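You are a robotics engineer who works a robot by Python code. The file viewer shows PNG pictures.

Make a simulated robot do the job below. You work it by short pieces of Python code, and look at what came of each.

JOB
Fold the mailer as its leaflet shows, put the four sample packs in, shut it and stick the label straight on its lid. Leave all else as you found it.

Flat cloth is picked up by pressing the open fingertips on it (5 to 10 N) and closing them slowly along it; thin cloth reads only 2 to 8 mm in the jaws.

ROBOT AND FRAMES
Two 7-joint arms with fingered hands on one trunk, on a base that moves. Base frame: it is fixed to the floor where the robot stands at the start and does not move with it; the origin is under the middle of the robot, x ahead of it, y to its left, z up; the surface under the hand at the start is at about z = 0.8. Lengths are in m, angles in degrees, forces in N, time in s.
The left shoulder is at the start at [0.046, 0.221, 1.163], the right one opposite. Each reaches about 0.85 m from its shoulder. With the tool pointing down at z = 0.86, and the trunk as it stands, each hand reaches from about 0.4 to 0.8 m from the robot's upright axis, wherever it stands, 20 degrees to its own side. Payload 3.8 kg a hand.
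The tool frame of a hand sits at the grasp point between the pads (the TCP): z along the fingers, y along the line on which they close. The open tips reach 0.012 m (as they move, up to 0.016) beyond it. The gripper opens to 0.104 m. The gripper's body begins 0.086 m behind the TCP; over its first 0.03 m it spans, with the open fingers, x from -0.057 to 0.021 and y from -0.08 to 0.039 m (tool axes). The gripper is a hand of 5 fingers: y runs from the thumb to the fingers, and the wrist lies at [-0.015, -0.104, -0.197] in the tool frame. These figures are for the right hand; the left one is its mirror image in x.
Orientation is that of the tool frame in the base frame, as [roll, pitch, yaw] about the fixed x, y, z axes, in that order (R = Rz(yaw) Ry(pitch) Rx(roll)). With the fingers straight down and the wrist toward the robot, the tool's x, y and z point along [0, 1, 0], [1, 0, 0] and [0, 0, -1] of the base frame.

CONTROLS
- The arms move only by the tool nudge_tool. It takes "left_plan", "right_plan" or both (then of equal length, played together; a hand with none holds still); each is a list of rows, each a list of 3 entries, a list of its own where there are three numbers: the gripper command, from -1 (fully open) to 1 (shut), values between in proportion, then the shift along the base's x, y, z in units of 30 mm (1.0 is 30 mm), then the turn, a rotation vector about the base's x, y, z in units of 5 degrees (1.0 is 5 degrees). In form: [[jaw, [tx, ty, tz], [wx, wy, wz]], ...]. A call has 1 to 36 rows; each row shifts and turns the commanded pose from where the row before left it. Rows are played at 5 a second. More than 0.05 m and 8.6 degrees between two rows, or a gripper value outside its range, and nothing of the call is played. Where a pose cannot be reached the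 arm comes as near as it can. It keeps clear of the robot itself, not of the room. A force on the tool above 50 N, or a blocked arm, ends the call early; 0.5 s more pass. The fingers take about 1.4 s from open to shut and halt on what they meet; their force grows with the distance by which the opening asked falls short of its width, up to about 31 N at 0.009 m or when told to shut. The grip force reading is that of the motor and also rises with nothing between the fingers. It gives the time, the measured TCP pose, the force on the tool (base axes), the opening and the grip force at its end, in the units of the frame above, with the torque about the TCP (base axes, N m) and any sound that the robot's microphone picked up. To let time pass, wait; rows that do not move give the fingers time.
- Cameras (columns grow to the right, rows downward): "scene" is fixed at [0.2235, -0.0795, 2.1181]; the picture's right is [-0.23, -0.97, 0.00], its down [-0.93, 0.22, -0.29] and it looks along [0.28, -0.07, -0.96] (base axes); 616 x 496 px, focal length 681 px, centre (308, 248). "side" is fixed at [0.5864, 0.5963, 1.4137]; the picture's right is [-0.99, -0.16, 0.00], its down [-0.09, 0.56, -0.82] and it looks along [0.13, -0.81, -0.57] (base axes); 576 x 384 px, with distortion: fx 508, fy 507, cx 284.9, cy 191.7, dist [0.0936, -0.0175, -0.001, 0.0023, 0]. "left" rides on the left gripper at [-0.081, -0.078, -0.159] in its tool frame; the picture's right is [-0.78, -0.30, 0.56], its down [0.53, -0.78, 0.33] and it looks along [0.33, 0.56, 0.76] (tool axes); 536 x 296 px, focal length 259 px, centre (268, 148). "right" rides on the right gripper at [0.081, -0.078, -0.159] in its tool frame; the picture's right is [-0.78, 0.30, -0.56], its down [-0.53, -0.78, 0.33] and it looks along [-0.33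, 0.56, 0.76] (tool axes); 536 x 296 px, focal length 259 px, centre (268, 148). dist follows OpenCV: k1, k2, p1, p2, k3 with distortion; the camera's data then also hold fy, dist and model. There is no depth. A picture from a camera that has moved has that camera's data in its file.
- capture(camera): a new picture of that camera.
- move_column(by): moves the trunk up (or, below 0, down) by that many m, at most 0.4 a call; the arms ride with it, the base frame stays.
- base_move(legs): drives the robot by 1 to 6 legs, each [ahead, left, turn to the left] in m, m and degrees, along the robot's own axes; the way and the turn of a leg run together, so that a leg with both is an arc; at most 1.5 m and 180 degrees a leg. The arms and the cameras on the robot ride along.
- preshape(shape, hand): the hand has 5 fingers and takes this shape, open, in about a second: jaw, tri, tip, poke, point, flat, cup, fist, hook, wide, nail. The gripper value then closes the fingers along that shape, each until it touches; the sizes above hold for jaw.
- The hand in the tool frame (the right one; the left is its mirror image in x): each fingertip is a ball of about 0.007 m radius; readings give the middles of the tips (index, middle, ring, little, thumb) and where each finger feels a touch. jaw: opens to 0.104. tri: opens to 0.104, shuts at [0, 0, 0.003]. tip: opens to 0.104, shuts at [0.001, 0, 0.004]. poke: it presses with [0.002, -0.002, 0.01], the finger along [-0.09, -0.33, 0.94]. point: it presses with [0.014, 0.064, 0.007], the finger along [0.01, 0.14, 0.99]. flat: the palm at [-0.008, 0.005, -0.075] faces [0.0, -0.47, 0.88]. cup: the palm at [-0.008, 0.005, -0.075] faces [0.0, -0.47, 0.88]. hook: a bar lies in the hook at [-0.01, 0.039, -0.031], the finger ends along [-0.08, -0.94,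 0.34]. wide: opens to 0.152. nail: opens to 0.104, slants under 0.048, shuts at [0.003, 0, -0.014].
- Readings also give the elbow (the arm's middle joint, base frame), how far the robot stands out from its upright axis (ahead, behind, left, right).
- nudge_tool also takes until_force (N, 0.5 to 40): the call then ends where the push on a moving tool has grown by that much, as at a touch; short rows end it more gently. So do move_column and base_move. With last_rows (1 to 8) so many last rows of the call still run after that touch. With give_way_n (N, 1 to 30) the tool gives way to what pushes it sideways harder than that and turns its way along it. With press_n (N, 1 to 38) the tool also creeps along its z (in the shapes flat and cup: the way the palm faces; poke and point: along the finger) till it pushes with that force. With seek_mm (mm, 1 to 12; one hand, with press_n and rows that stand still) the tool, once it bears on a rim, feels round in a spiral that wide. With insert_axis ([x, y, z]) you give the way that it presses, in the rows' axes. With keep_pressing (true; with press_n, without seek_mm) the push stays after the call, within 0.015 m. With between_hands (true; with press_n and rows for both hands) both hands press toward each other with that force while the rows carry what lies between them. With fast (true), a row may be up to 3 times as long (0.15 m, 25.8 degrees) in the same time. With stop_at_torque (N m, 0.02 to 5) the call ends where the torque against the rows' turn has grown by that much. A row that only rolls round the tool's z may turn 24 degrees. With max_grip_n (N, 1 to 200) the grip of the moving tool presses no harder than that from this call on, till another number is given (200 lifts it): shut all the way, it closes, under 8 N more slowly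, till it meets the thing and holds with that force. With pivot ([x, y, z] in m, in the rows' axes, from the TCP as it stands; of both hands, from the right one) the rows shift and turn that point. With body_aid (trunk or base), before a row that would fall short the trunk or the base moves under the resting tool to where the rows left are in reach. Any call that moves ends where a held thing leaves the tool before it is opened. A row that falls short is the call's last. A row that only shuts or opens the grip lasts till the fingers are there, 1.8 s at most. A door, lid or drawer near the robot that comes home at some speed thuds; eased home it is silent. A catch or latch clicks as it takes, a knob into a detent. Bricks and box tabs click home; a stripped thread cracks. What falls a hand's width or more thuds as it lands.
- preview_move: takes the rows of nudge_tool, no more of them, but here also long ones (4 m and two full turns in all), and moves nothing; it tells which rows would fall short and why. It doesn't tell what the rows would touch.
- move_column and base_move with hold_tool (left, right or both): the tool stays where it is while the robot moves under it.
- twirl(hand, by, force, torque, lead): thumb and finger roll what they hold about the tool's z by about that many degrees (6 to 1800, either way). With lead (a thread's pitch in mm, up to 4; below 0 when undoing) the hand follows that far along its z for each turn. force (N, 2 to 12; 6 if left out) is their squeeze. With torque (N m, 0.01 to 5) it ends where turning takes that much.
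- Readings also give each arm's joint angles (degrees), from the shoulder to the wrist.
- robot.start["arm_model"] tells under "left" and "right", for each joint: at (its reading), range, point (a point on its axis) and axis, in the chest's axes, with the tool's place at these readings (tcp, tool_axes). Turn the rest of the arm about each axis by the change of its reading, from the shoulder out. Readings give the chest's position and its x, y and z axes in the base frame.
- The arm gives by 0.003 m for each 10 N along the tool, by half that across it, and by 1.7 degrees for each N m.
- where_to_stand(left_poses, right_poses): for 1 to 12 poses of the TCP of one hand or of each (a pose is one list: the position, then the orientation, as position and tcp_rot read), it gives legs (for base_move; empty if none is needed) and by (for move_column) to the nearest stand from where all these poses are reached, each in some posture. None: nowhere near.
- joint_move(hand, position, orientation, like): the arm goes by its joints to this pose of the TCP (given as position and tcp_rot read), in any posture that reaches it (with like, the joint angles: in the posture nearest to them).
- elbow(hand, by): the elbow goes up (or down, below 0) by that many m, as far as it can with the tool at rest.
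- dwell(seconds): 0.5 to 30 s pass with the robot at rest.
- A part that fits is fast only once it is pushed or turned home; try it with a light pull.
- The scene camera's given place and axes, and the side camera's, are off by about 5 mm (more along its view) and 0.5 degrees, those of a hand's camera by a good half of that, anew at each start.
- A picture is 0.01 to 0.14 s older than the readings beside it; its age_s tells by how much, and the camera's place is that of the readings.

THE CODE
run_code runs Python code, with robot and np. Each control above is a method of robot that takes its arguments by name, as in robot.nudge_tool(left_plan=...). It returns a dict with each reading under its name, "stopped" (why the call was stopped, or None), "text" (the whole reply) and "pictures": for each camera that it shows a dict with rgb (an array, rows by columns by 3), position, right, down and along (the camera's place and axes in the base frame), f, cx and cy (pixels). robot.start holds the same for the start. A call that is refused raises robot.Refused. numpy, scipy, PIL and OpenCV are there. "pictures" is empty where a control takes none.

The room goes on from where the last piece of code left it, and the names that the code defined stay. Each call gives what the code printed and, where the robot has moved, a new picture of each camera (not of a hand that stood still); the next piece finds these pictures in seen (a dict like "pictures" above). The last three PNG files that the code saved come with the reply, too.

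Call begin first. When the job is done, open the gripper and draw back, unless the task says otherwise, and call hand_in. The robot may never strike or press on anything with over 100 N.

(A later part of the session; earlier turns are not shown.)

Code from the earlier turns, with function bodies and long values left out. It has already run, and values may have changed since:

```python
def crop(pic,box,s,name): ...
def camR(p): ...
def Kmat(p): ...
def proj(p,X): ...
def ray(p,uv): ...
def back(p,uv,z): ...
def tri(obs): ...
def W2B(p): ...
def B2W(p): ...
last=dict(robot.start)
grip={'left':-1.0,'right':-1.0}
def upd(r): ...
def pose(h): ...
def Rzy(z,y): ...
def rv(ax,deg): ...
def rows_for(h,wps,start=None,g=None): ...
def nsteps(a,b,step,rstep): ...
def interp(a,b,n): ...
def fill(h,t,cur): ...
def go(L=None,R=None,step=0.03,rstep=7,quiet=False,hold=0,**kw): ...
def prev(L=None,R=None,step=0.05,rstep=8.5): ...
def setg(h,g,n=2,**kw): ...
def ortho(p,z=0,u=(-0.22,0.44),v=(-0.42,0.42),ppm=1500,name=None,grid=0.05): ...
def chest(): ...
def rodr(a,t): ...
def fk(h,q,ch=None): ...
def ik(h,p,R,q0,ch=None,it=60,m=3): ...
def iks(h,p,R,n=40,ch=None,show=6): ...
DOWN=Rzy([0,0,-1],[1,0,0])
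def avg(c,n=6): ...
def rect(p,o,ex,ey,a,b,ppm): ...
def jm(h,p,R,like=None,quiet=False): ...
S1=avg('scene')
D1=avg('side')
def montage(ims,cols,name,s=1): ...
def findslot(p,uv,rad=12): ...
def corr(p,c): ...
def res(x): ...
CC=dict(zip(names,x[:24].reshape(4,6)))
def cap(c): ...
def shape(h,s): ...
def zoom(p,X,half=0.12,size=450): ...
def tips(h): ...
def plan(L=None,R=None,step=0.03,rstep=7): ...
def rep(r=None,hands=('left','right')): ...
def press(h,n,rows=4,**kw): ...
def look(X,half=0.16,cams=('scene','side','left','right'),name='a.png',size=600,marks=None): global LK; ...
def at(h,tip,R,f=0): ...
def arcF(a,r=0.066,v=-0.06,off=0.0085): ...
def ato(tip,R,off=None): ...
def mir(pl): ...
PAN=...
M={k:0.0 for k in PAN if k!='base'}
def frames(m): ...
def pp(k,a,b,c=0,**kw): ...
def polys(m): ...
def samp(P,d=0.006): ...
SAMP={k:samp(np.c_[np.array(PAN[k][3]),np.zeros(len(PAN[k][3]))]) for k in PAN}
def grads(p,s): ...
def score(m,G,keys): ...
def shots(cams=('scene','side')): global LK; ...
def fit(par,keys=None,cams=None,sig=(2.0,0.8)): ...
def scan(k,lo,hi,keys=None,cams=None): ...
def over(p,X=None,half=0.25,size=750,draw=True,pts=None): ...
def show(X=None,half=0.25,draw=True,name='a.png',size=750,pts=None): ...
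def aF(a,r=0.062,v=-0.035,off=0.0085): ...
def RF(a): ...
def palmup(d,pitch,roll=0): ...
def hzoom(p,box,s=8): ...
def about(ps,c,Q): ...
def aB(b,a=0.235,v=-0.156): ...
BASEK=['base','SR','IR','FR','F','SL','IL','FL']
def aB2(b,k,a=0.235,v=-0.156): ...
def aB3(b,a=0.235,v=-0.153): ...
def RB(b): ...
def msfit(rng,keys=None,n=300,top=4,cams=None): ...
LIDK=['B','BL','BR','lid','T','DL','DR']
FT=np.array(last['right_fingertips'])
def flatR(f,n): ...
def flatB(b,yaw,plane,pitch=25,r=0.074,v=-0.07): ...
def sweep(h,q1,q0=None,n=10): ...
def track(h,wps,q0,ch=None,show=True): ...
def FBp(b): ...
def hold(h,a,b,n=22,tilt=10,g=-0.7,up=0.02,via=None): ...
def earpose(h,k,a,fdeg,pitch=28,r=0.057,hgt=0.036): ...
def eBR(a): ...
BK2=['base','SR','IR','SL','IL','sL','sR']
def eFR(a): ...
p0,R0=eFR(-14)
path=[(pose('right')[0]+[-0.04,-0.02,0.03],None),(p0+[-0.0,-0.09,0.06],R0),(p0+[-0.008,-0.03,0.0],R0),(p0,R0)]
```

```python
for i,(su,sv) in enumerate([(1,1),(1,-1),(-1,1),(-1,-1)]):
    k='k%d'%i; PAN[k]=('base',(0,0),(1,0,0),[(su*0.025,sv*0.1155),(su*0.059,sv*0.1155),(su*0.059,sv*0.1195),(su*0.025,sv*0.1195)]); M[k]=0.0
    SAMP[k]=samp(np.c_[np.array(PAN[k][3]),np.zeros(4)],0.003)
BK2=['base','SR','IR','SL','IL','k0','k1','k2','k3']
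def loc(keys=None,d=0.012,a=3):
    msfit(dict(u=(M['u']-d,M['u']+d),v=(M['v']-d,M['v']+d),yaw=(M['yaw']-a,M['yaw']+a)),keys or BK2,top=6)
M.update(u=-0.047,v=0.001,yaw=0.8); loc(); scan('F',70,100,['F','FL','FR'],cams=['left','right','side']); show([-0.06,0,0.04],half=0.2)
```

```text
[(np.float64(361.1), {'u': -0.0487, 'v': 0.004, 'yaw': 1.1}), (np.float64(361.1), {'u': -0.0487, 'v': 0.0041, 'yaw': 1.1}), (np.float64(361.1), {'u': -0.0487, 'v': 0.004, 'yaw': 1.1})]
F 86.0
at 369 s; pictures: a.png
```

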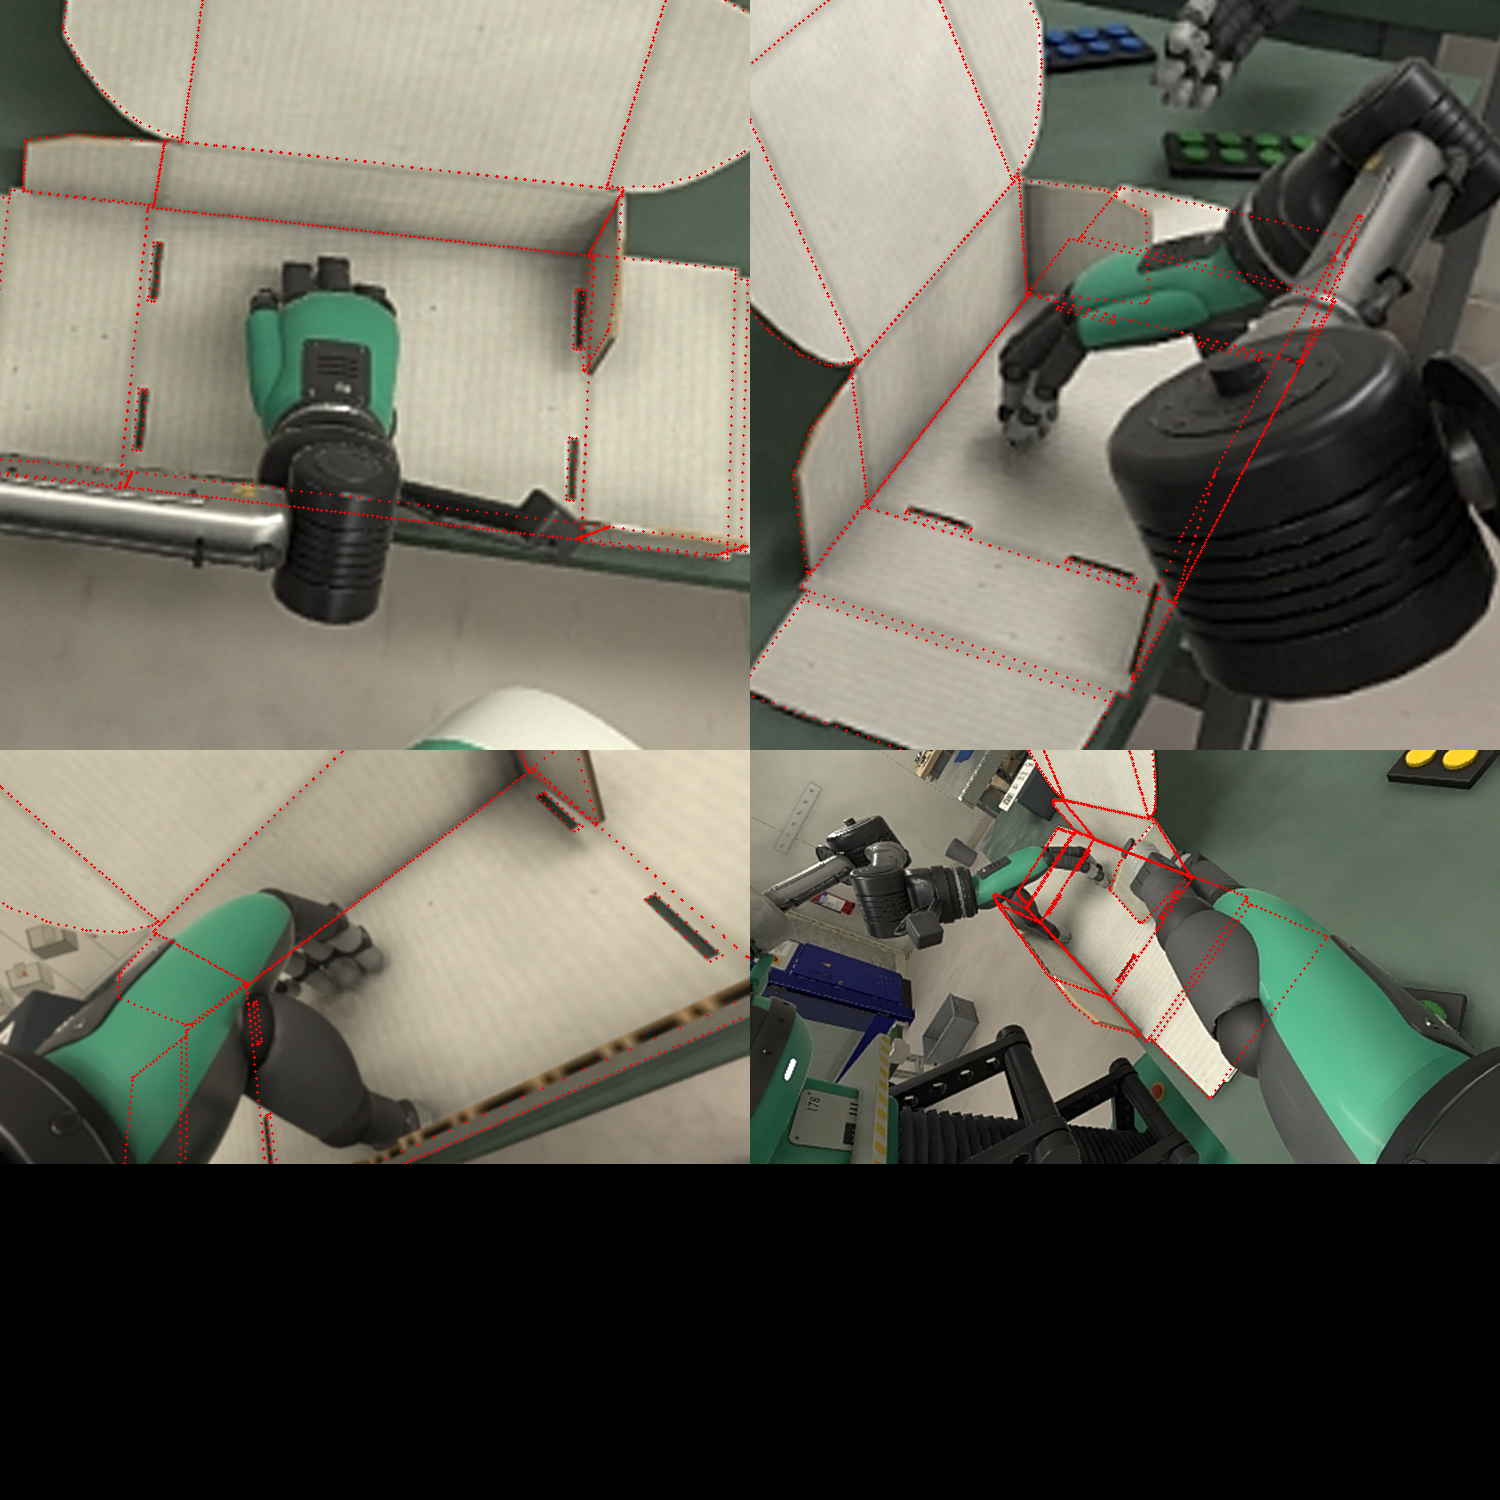

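```python
M['v']=0.003
p0,R0=eFR(-14)
path=[(pose('right')[0]+[-0.04,-0.02,0.03],None),(p0+[-0.0,-0.09,0.06],R0),(p0+[-0.008,-0.03,0.0],R0),(p0,R0)]
go(R=path,step=0.02,quiet=True)
r=go(R=[eFR(a) for a in range(-8,61,4)],until_force=5,hold=2)
if not r['stopped']:
    r=go(R=[eFR(a) for a in range(64,129,4)],until_force=6,hold=2)
    shots(('scene','left')); scan('FR',100,150); show([-0.08,-0.1,0.04],half=0.14,name='b.png')
    go(R=[eFR(a) for a in range(122,67,-6)],hold=2,quiet=True)
shots(('scene','left')); scan('FR',70,110); show([-0.08,-0.1,0.04],half=0.14)
```

```text
> left_still pressing with: 24
  > left_touch: [-, [0.0106, 0.0428, 0.012], -, -, [-0.0037, -0.0497, 0.0112]]
  > right_touch: [-, [-0.0061, 0.1152, -0.0185], -, -, -]
R p [-0.1674 -0.201   0.0804] idx [-0.0752 -0.1604  0.0713] z [-0.63  0.75 -0.23] y [ 0.78  0.58 -0.26] Fm [-0.8 -0.7 -0.6] op 0.0002 gf 0.0 q [  79   84 -110  109  162  -56  -26]
  > left_still pressing with: 24
  > left_touch: [-, [0.0107, 0.0436, 0.0122], -, -, [-0.0049, -0.0491, 0.0115]]
  > right_touch: [-, [-0.0094, 0.1098, -0.0166], -, -, -]
R p [-0.145  -0.1609  0.0799] idx [-0.0733 -0.0929  0.0717] z [-0.84  0.5  -0.23] y [ 0.55  0.8  -0.26] Fm [ 0.1 -0.6  0.3] op 0.0962 gf 0.1 q [  76   66 -101   97  155  -68  -20]
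FR 127.0
FR 85.0
at 385 s; pictures: scene, right, side, b.png, a.png
```

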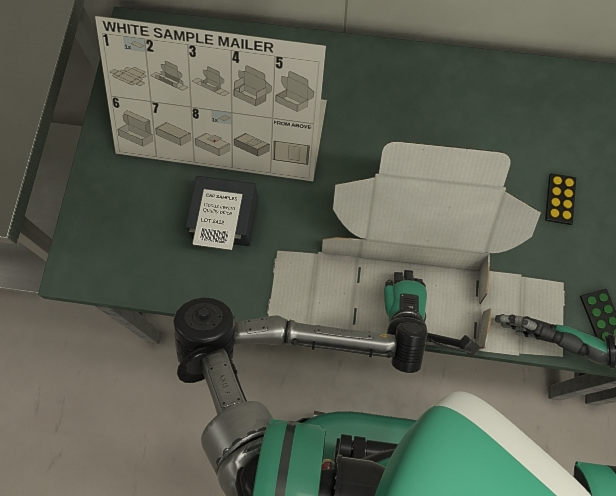

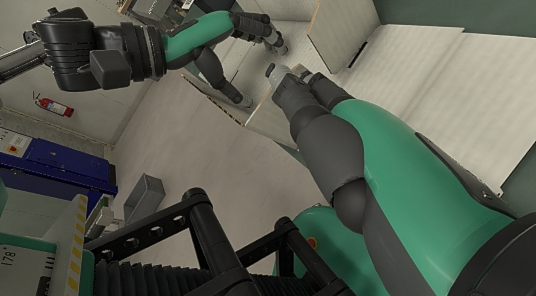

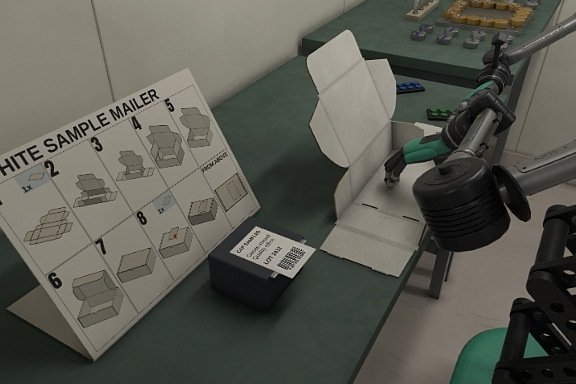

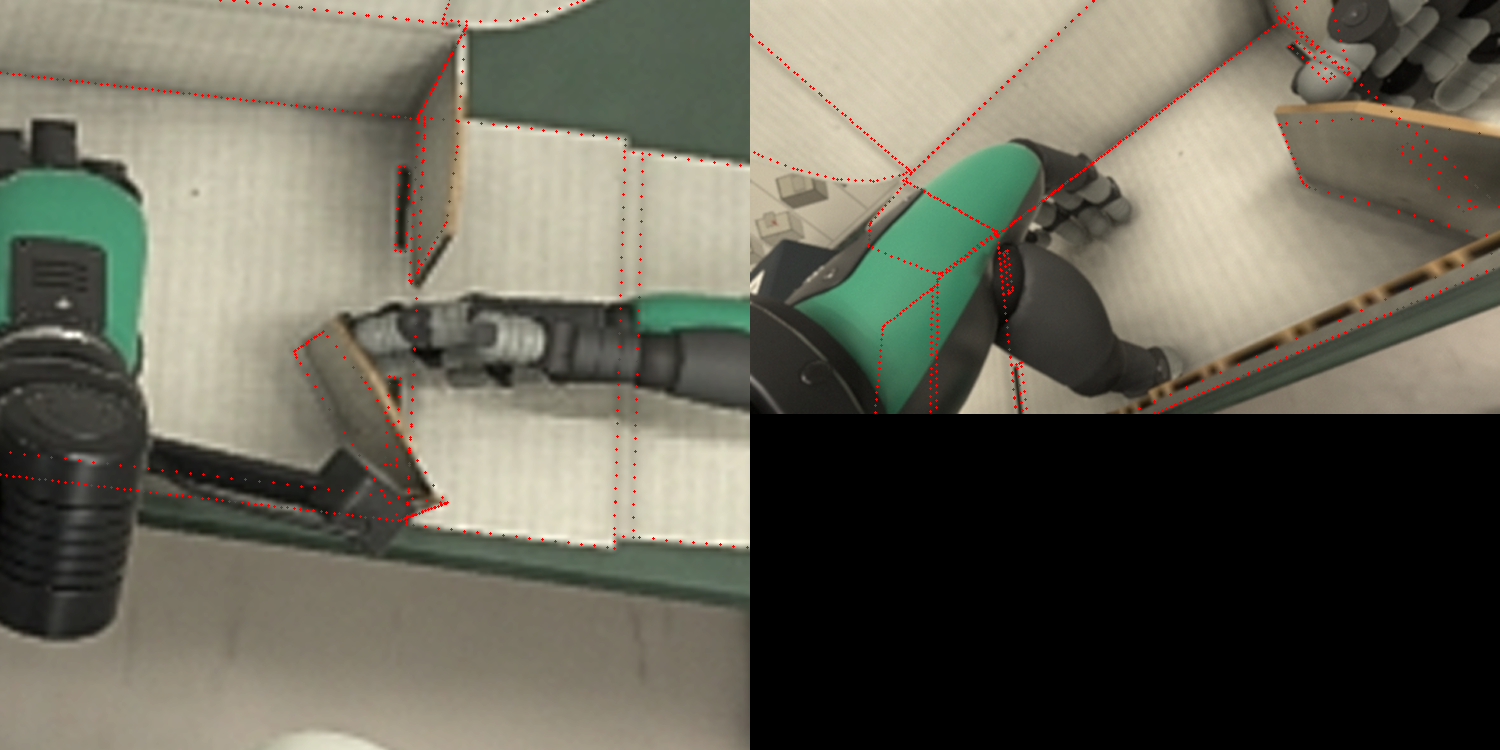

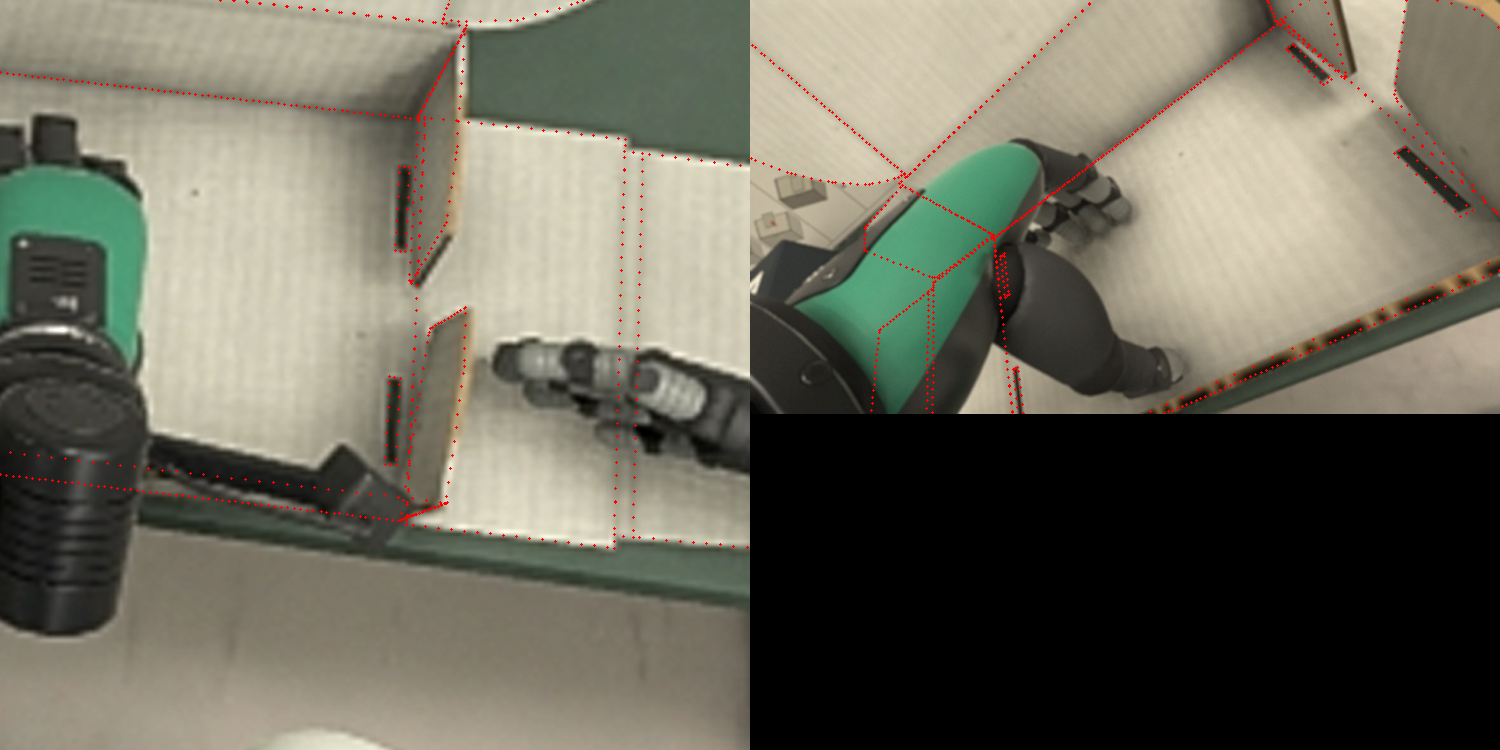

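```python
go(R=[eFR(a) for a in range(78,139,5)]+[eFR(a) for a in range(130,67,-8)],hold=2,until_force=8)
shots(('scene','left')); scan('FR',70,110); scan('BR',70,110); show([-0.05,-0.1,0.04],half=0.14)
```

```text
> left_still pressing with: 24
  > left_touch: [-, [0.0111, 0.042, 0.0123], -, -, [-0.0027, -0.0506, 0.0109]]
R p [-0.1581 -0.1949  0.0819] idx [-0.0718 -0.1468  0.0739] z [-0.69  0.69 -0.23] y [ 0.73  0.64 -0.25] Fm [0.1 0.1 0.2] op 0.0962 gf 0.1 q [ 69  80 -97 106 159 -60 -22]
FR 89.0
BR 89.0
at 390 s; pictures: scene, right, side, a.png
```

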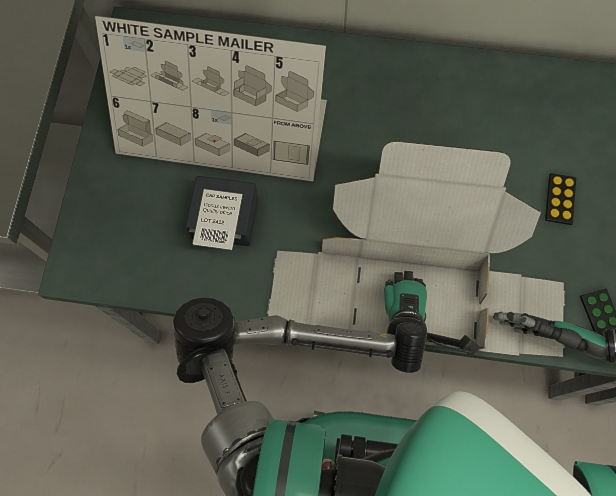

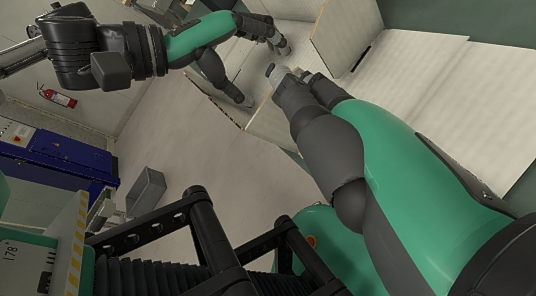

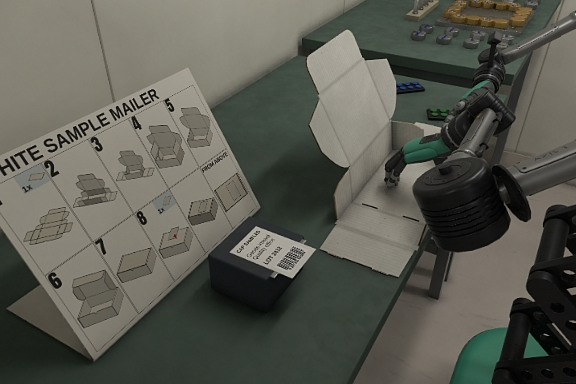

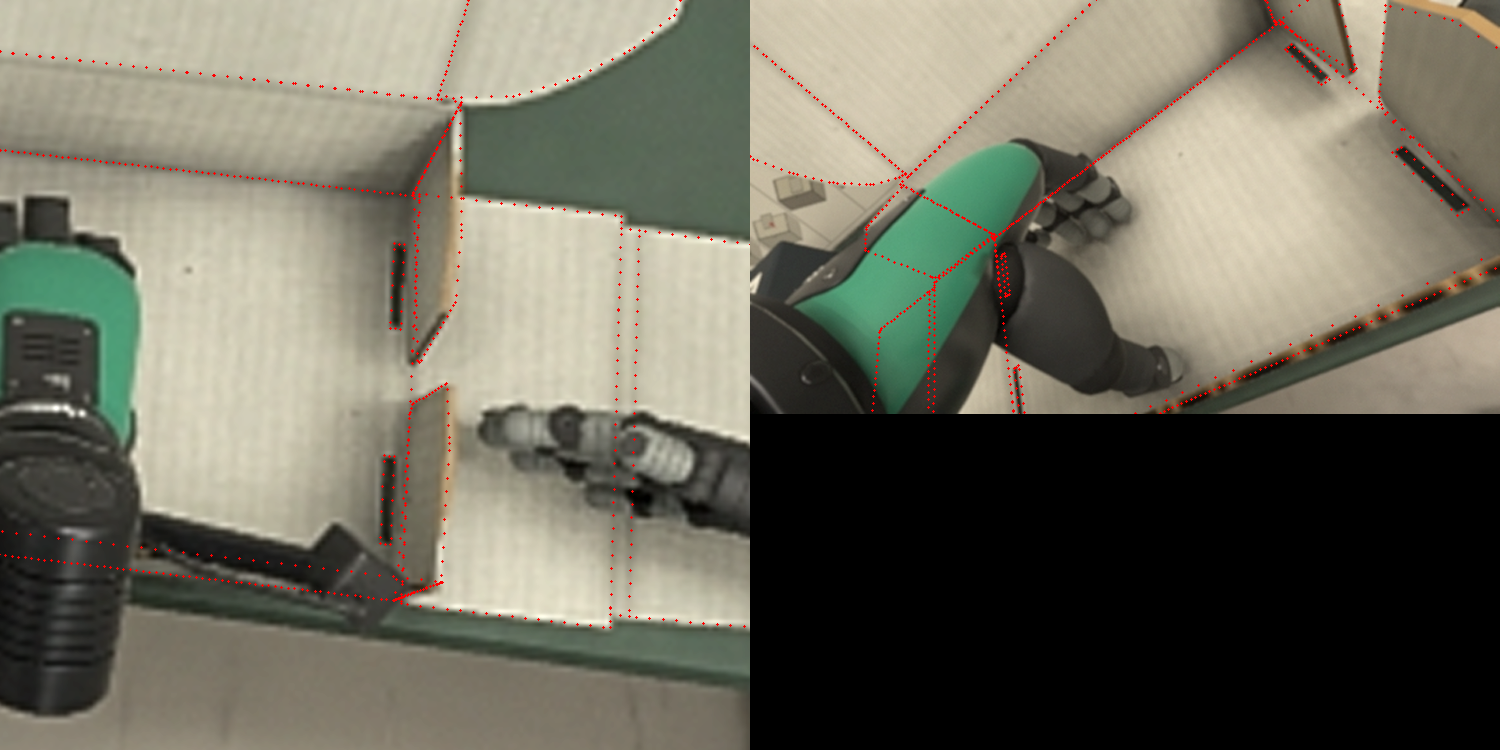

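```python
S2=corr(S1,CC['scene']);D2=corr(D1,CC['side'])
montage([hzoom(S2,(180,170,265,255),9),hzoom(D2,(200,210,325,315),7)],2,'a.png')
for a,b in [((204,190),(256,226)),((242,194.5),(316,247.5)),((233,250.5),(292.5,278.5)),((193,245),(229.5,252.5))]: pass
for n,a,b in [('TL',(204,190),(229.5,252.5)),('TR',(242,194.5),(256,226)),('BR',(233,250.5),(316,249)),('BL',(193,245),(292.5,278.5))]:
    X,e=tri([(S2,np.array(a)),(D2,np.array(b))]); print(n,B2W(X),e)
```

```text
TL [0.1025 0.4439 0.0769] [array([-0. , -0.2]), array([0.3, 0.1])]
TR [0.1021 0.3681 0.0784] [array([ 0., -0.]), array([0.1, 0. ])]
BR [-0.0115  0.3667  0.076 ] [array([ 0. , -0.5]), array([0.5, 0.2])]
BL [-0.0116  0.4442  0.0771] [array([ 0. , -0.2]), array([0.3, 0.1])]
at 390 s; pictures: a.png
```

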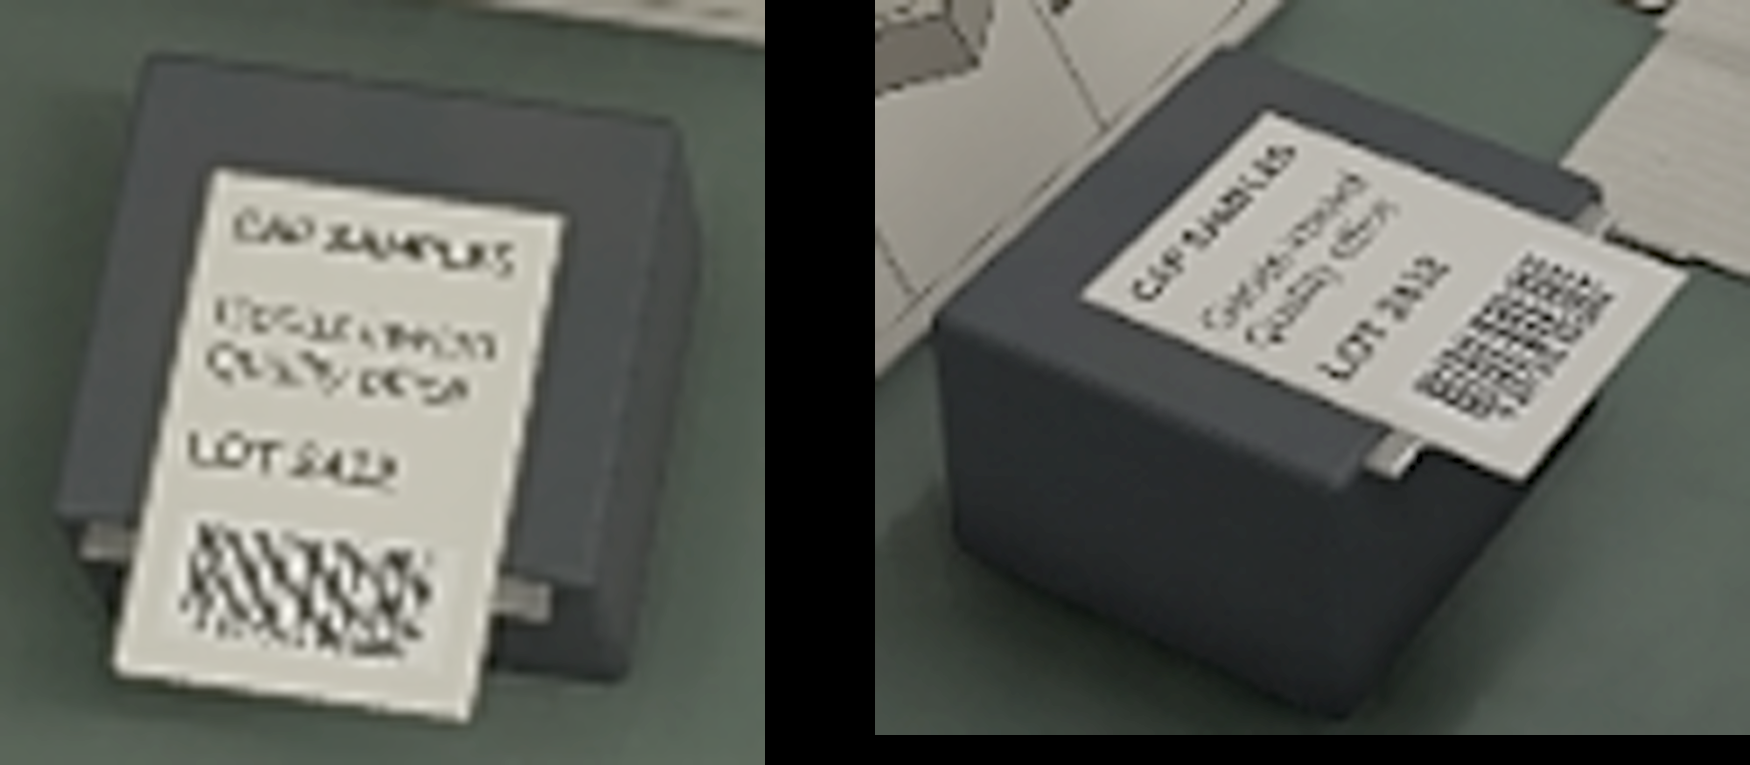

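```python
go(R=pose('right')[0]+[0,-0.07,0.12],quiet=True)
for i in range(2): r=go(L=[-0.064,0.017,0.03],step=0.008,quiet=True)
go(L=[([-0.06,0.02,0.14],None),([-0.08,0.22,0.18],rv([0,0,1],-50)@DOWN)],quiet=True)
shape('left','flat'); shape('right','jaw'); grip['right']=-0.4
Rd=rv([0,0,1],M['yaw'])@DOWN
prev(R=[([-0.07,-0.2,0.17],rv([0,0,1],30)@DOWN),([-0.06,-0.012,0.15],Rd)])
go(R=[([-0.07,-0.2,0.17],rv([0,0,1],30)@DOWN),([-0.06,-0.012,0.15],Rd),([-0.06,-0.012,0.022],Rd)])
print(tips('right'))
shots(('scene','side','right')); loc(); scan('F',70,100,['F','FL'],cams=['right','side']); show([-0.06,0,0.04],half=0.2)
```

```text
every row is in reach
right fingertips at the last pose, as now bent (base frame): [[0.505, -0.367, 0.949], [0.501, -0.384, 0.947], [0.499, -0.401, 0.953], [0.488, -0.415, 0.973], [0.399, -0.325, 0.946]]
R p [-0.0613 -0.0126  0.0223] idx [-0.0184 -0.0067  0.0185] z [ 0.    0.01 -1.  ] y [1.   0.02 0.  ] F [0.7 0.1 0.4] op 0.0712 gf 0.2 q [ 74  30 -96 122  27 -89  95]
[[-0.0184 -0.0067  0.0185]
 [-0.0186 -0.023   0.0182]
 [-0.0172 -0.0398  0.0218]
 [-0.0153 -0.0547  0.0357]
 [-0.1057 -0.0137  0.019 ]]
[(np.float64(329.7), {'u': -0.0487, 'v': 0.0021, 'yaw': 1.0}), (np.float64(329.7), {'u': -0.0487, 'v': 0.0021, 'yaw': 1.0}), (np.float64(329.7), {'u': -0.0487, 'v': 0.0021, 'yaw': 1.0})]
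F 78.0
at 404 s; pictures: scene, right, left, side, a.png
```

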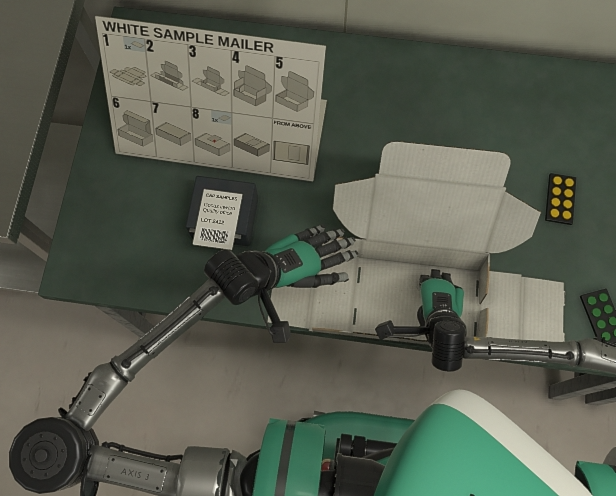

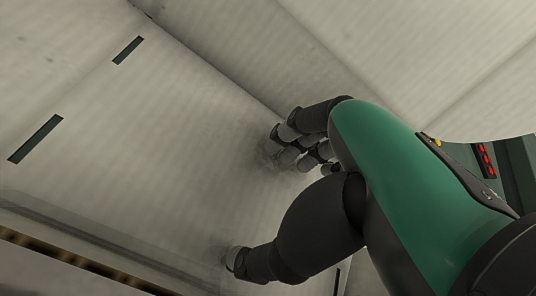

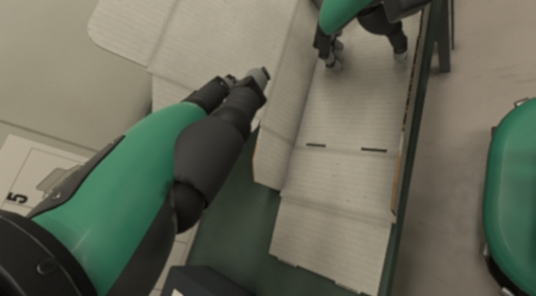

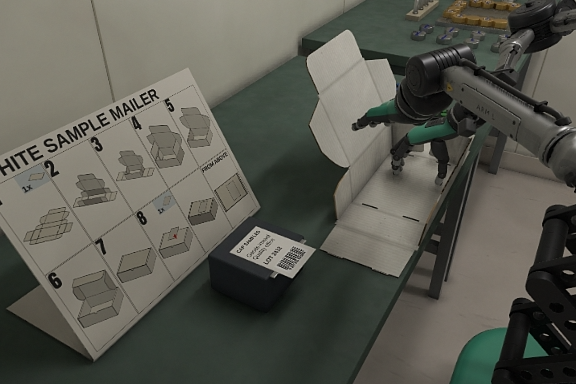

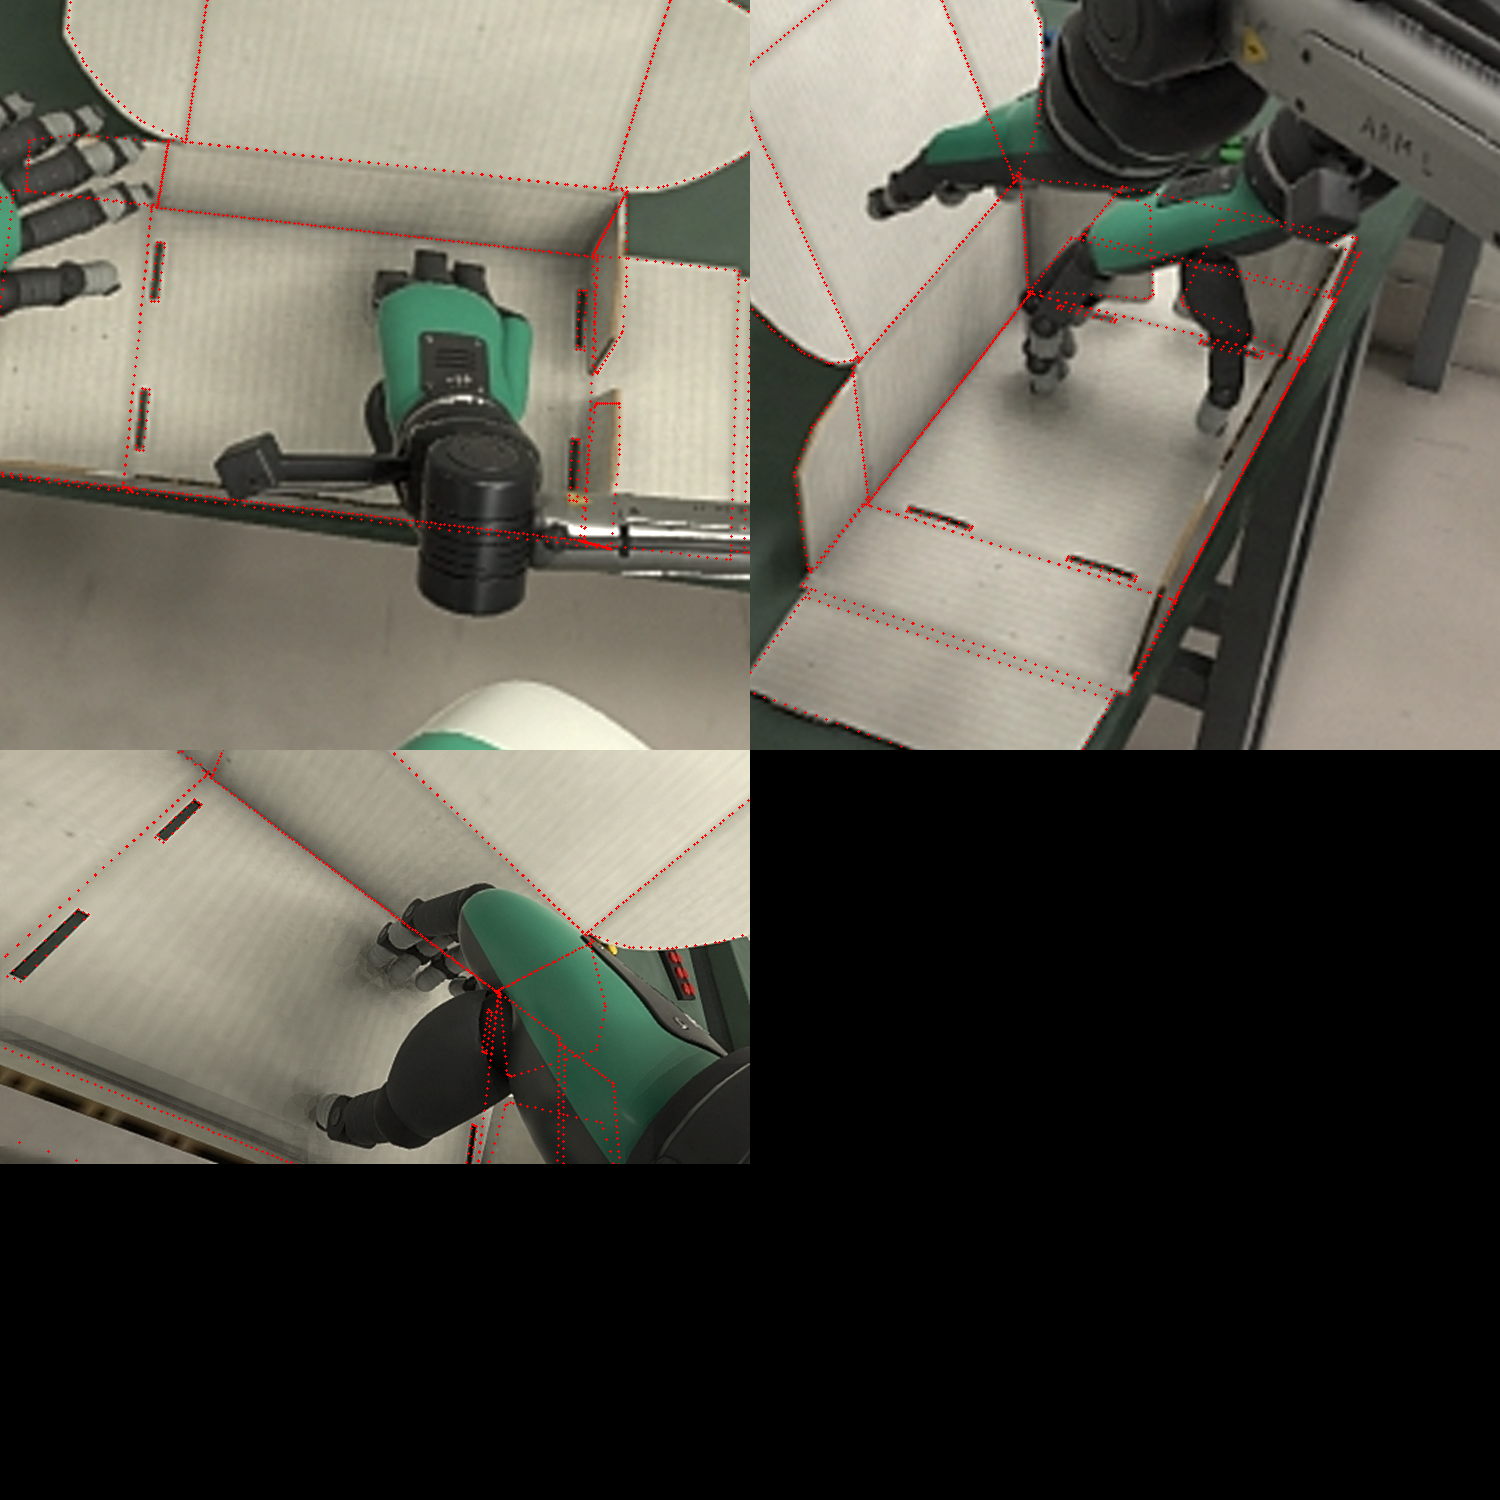

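```python
M['F']=86.0; M['BR']=91
go(R=[-0.0695,-0.014,0.02],step=0.003,quiet=True)
r=robot.nudge_tool(right_plan=plan(R=pose('right')[0]+[0,0,-0.012],step=0.003)['right'],until_force=4); upd(r); press('right',24,rows=6)
shots(('scene','side','right')); loc()
def eFL(a): return earpose('left','FL',a,-np.interp(a,[0,45,90,135],[68,75,86,96]),pitch=24,hgt=0.04)
p0,R0=eFL(-14); print(p0+FT*[-1,1,1]@R0.T)
path=[(p0+[-0.0,0.07,0.10],R0),(p0+[-0.008,0.03,0.0],R0),(p0,R0)]
prev(L=path+[eFL(a) for a in range(0,141,10)])
go(L=path,step=0.02)
r=go(L=[eFL(a) for a in range(-8,61,4)],until_force=5,hold=2)
```

```text
> right_still pressing with: 24
  > right_touch: [-, [-0.0094, 0.0426, 0.0117], -, -, [0.0036, -0.0506, 0.0102]]
R p [-0.0682 -0.0141  0.0145] idx [-0.0253 -0.0084  0.0109] z [ 0.01  0.01 -1.  ] y [1.   0.01 0.01] Fm [ 0.1 -1.3 20.1] op 0.0726 gf 0.1 q [ 73  31 -96 122  25 -89  95]
[(np.float64(320.5), {'u': -0.0488, 'v': 0.002, 'yaw': 1.1}), (np.float64(320.5), {'u': -0.0488, 'v': 0.002, 'yaw': 1.1}), (np.float64(320.4), {'u': -0.0487, 'v': 0.002, 'yaw': 1.1})]
[[-0.1586  0.1747  0.0656]
 [-0.165   0.1725  0.0403]
 [-0.1738  0.1875  0.0241]
 [-0.1953  0.2117  0.0163]
 [-0.1794  0.1987  0.1107]]
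every row is in reach
left fingertips at the last pose, as now bent (base frame): [[0.461, -0.254, 0.871], [0.463, -0.256, 0.845], [0.47, -0.24, 0.829], [0.476, -0.208, 0.819], [0.465, -0.223, 0.915]]
  > right_still pressing with: 24
  > right_touch: [[0.0097, 0.0454, 0.0109], [-0.0098, 0.0432, 0.0112], -, -, [0.0039, -0.0506, 0.0099]]
L p [-0.2565  0.1936  0.076 ] idx [-0.1594  0.1747  0.0648] z [-0.45 -0.85 -0.27] y [ 0.88 -0.37 -0.3 ] F [ 1.   0.2 -0.4] op 0.096 gf 0.1 q [  75  108 -116  127  158  -46  -31]
  > left_touch: [-, [0.0062, 0.1128, -0.0183], -, -, -]
  > right_still pressing with: 24
  > right_touch: [[0.0093, 0.045, 0.0104], [-0.0098, 0.0429, 0.0108], -, -, [0.003, -0.05, 0.0102]]
L p [-0.1775  0.2008  0.0836] idx [-0.0857  0.1642  0.0718] z [-0.6  -0.75 -0.27] y [ 0.8  -0.52 -0.31] Fm [-0.6  0.6 -0.3] op 0.096 gf 0.0 q [  78   90 -107  112  157  -57  -21]
at 418 s; pictures: scene, right, left, side
```

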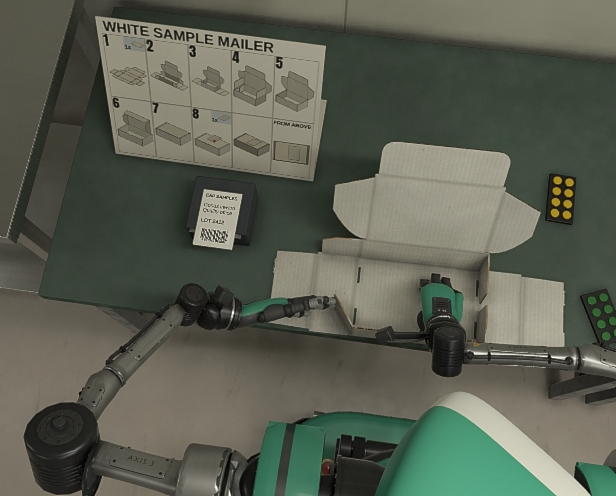

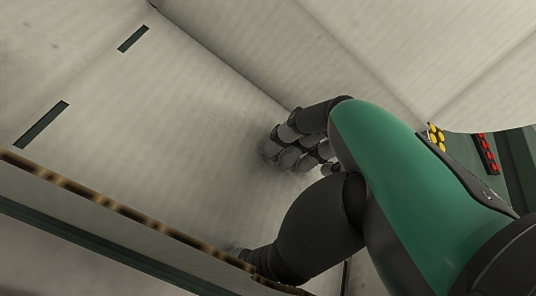

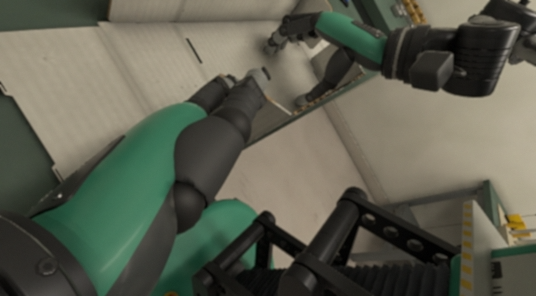

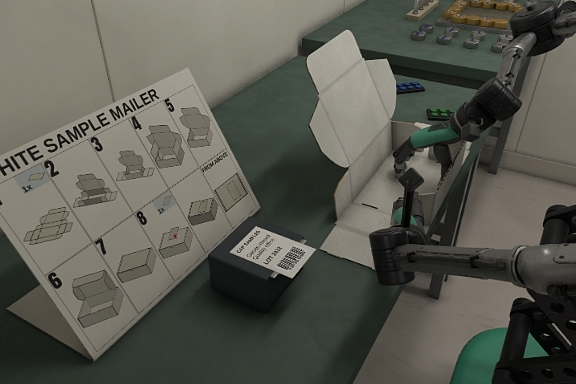

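```python
r=go(L=[eFL(a) for a in range(64,141,4)],until_force=6,hold=2)
shots(('scene','right')); scan('FL',100,150); show([-0.08,0.1,0.04],half=0.14,name='b.png')
go(L=[eFL(a) for a in range(134,67,-6)],hold=2,quiet=True)
shots(('scene','right')); scan('FL',70,110); show([-0.08,0.1,0.04],half=0.14)
```

```text
> left_touch: [[-0.0141, 0.0969, -0.019], -, -, -, -]
  > right_still pressing with: 24
  > right_touch: [[0.0099, 0.0448, 0.0113], [-0.0099, 0.0429, 0.0107], -, -, [0.0026, -0.0496, 0.0095]]
L p [-0.16    0.1468  0.0824] idx [-0.0821  0.0855  0.0706] z [-0.79 -0.54 -0.27] y [ 0.61 -0.73 -0.31] Fm [0.5 0.9 0. ] op 0.096 gf 0.0 q [  84   72 -109  104  154  -63  -18]
FL 130.0
FL 91.0
at 426 s; pictures: scene, left, side, b.png, a.png
```

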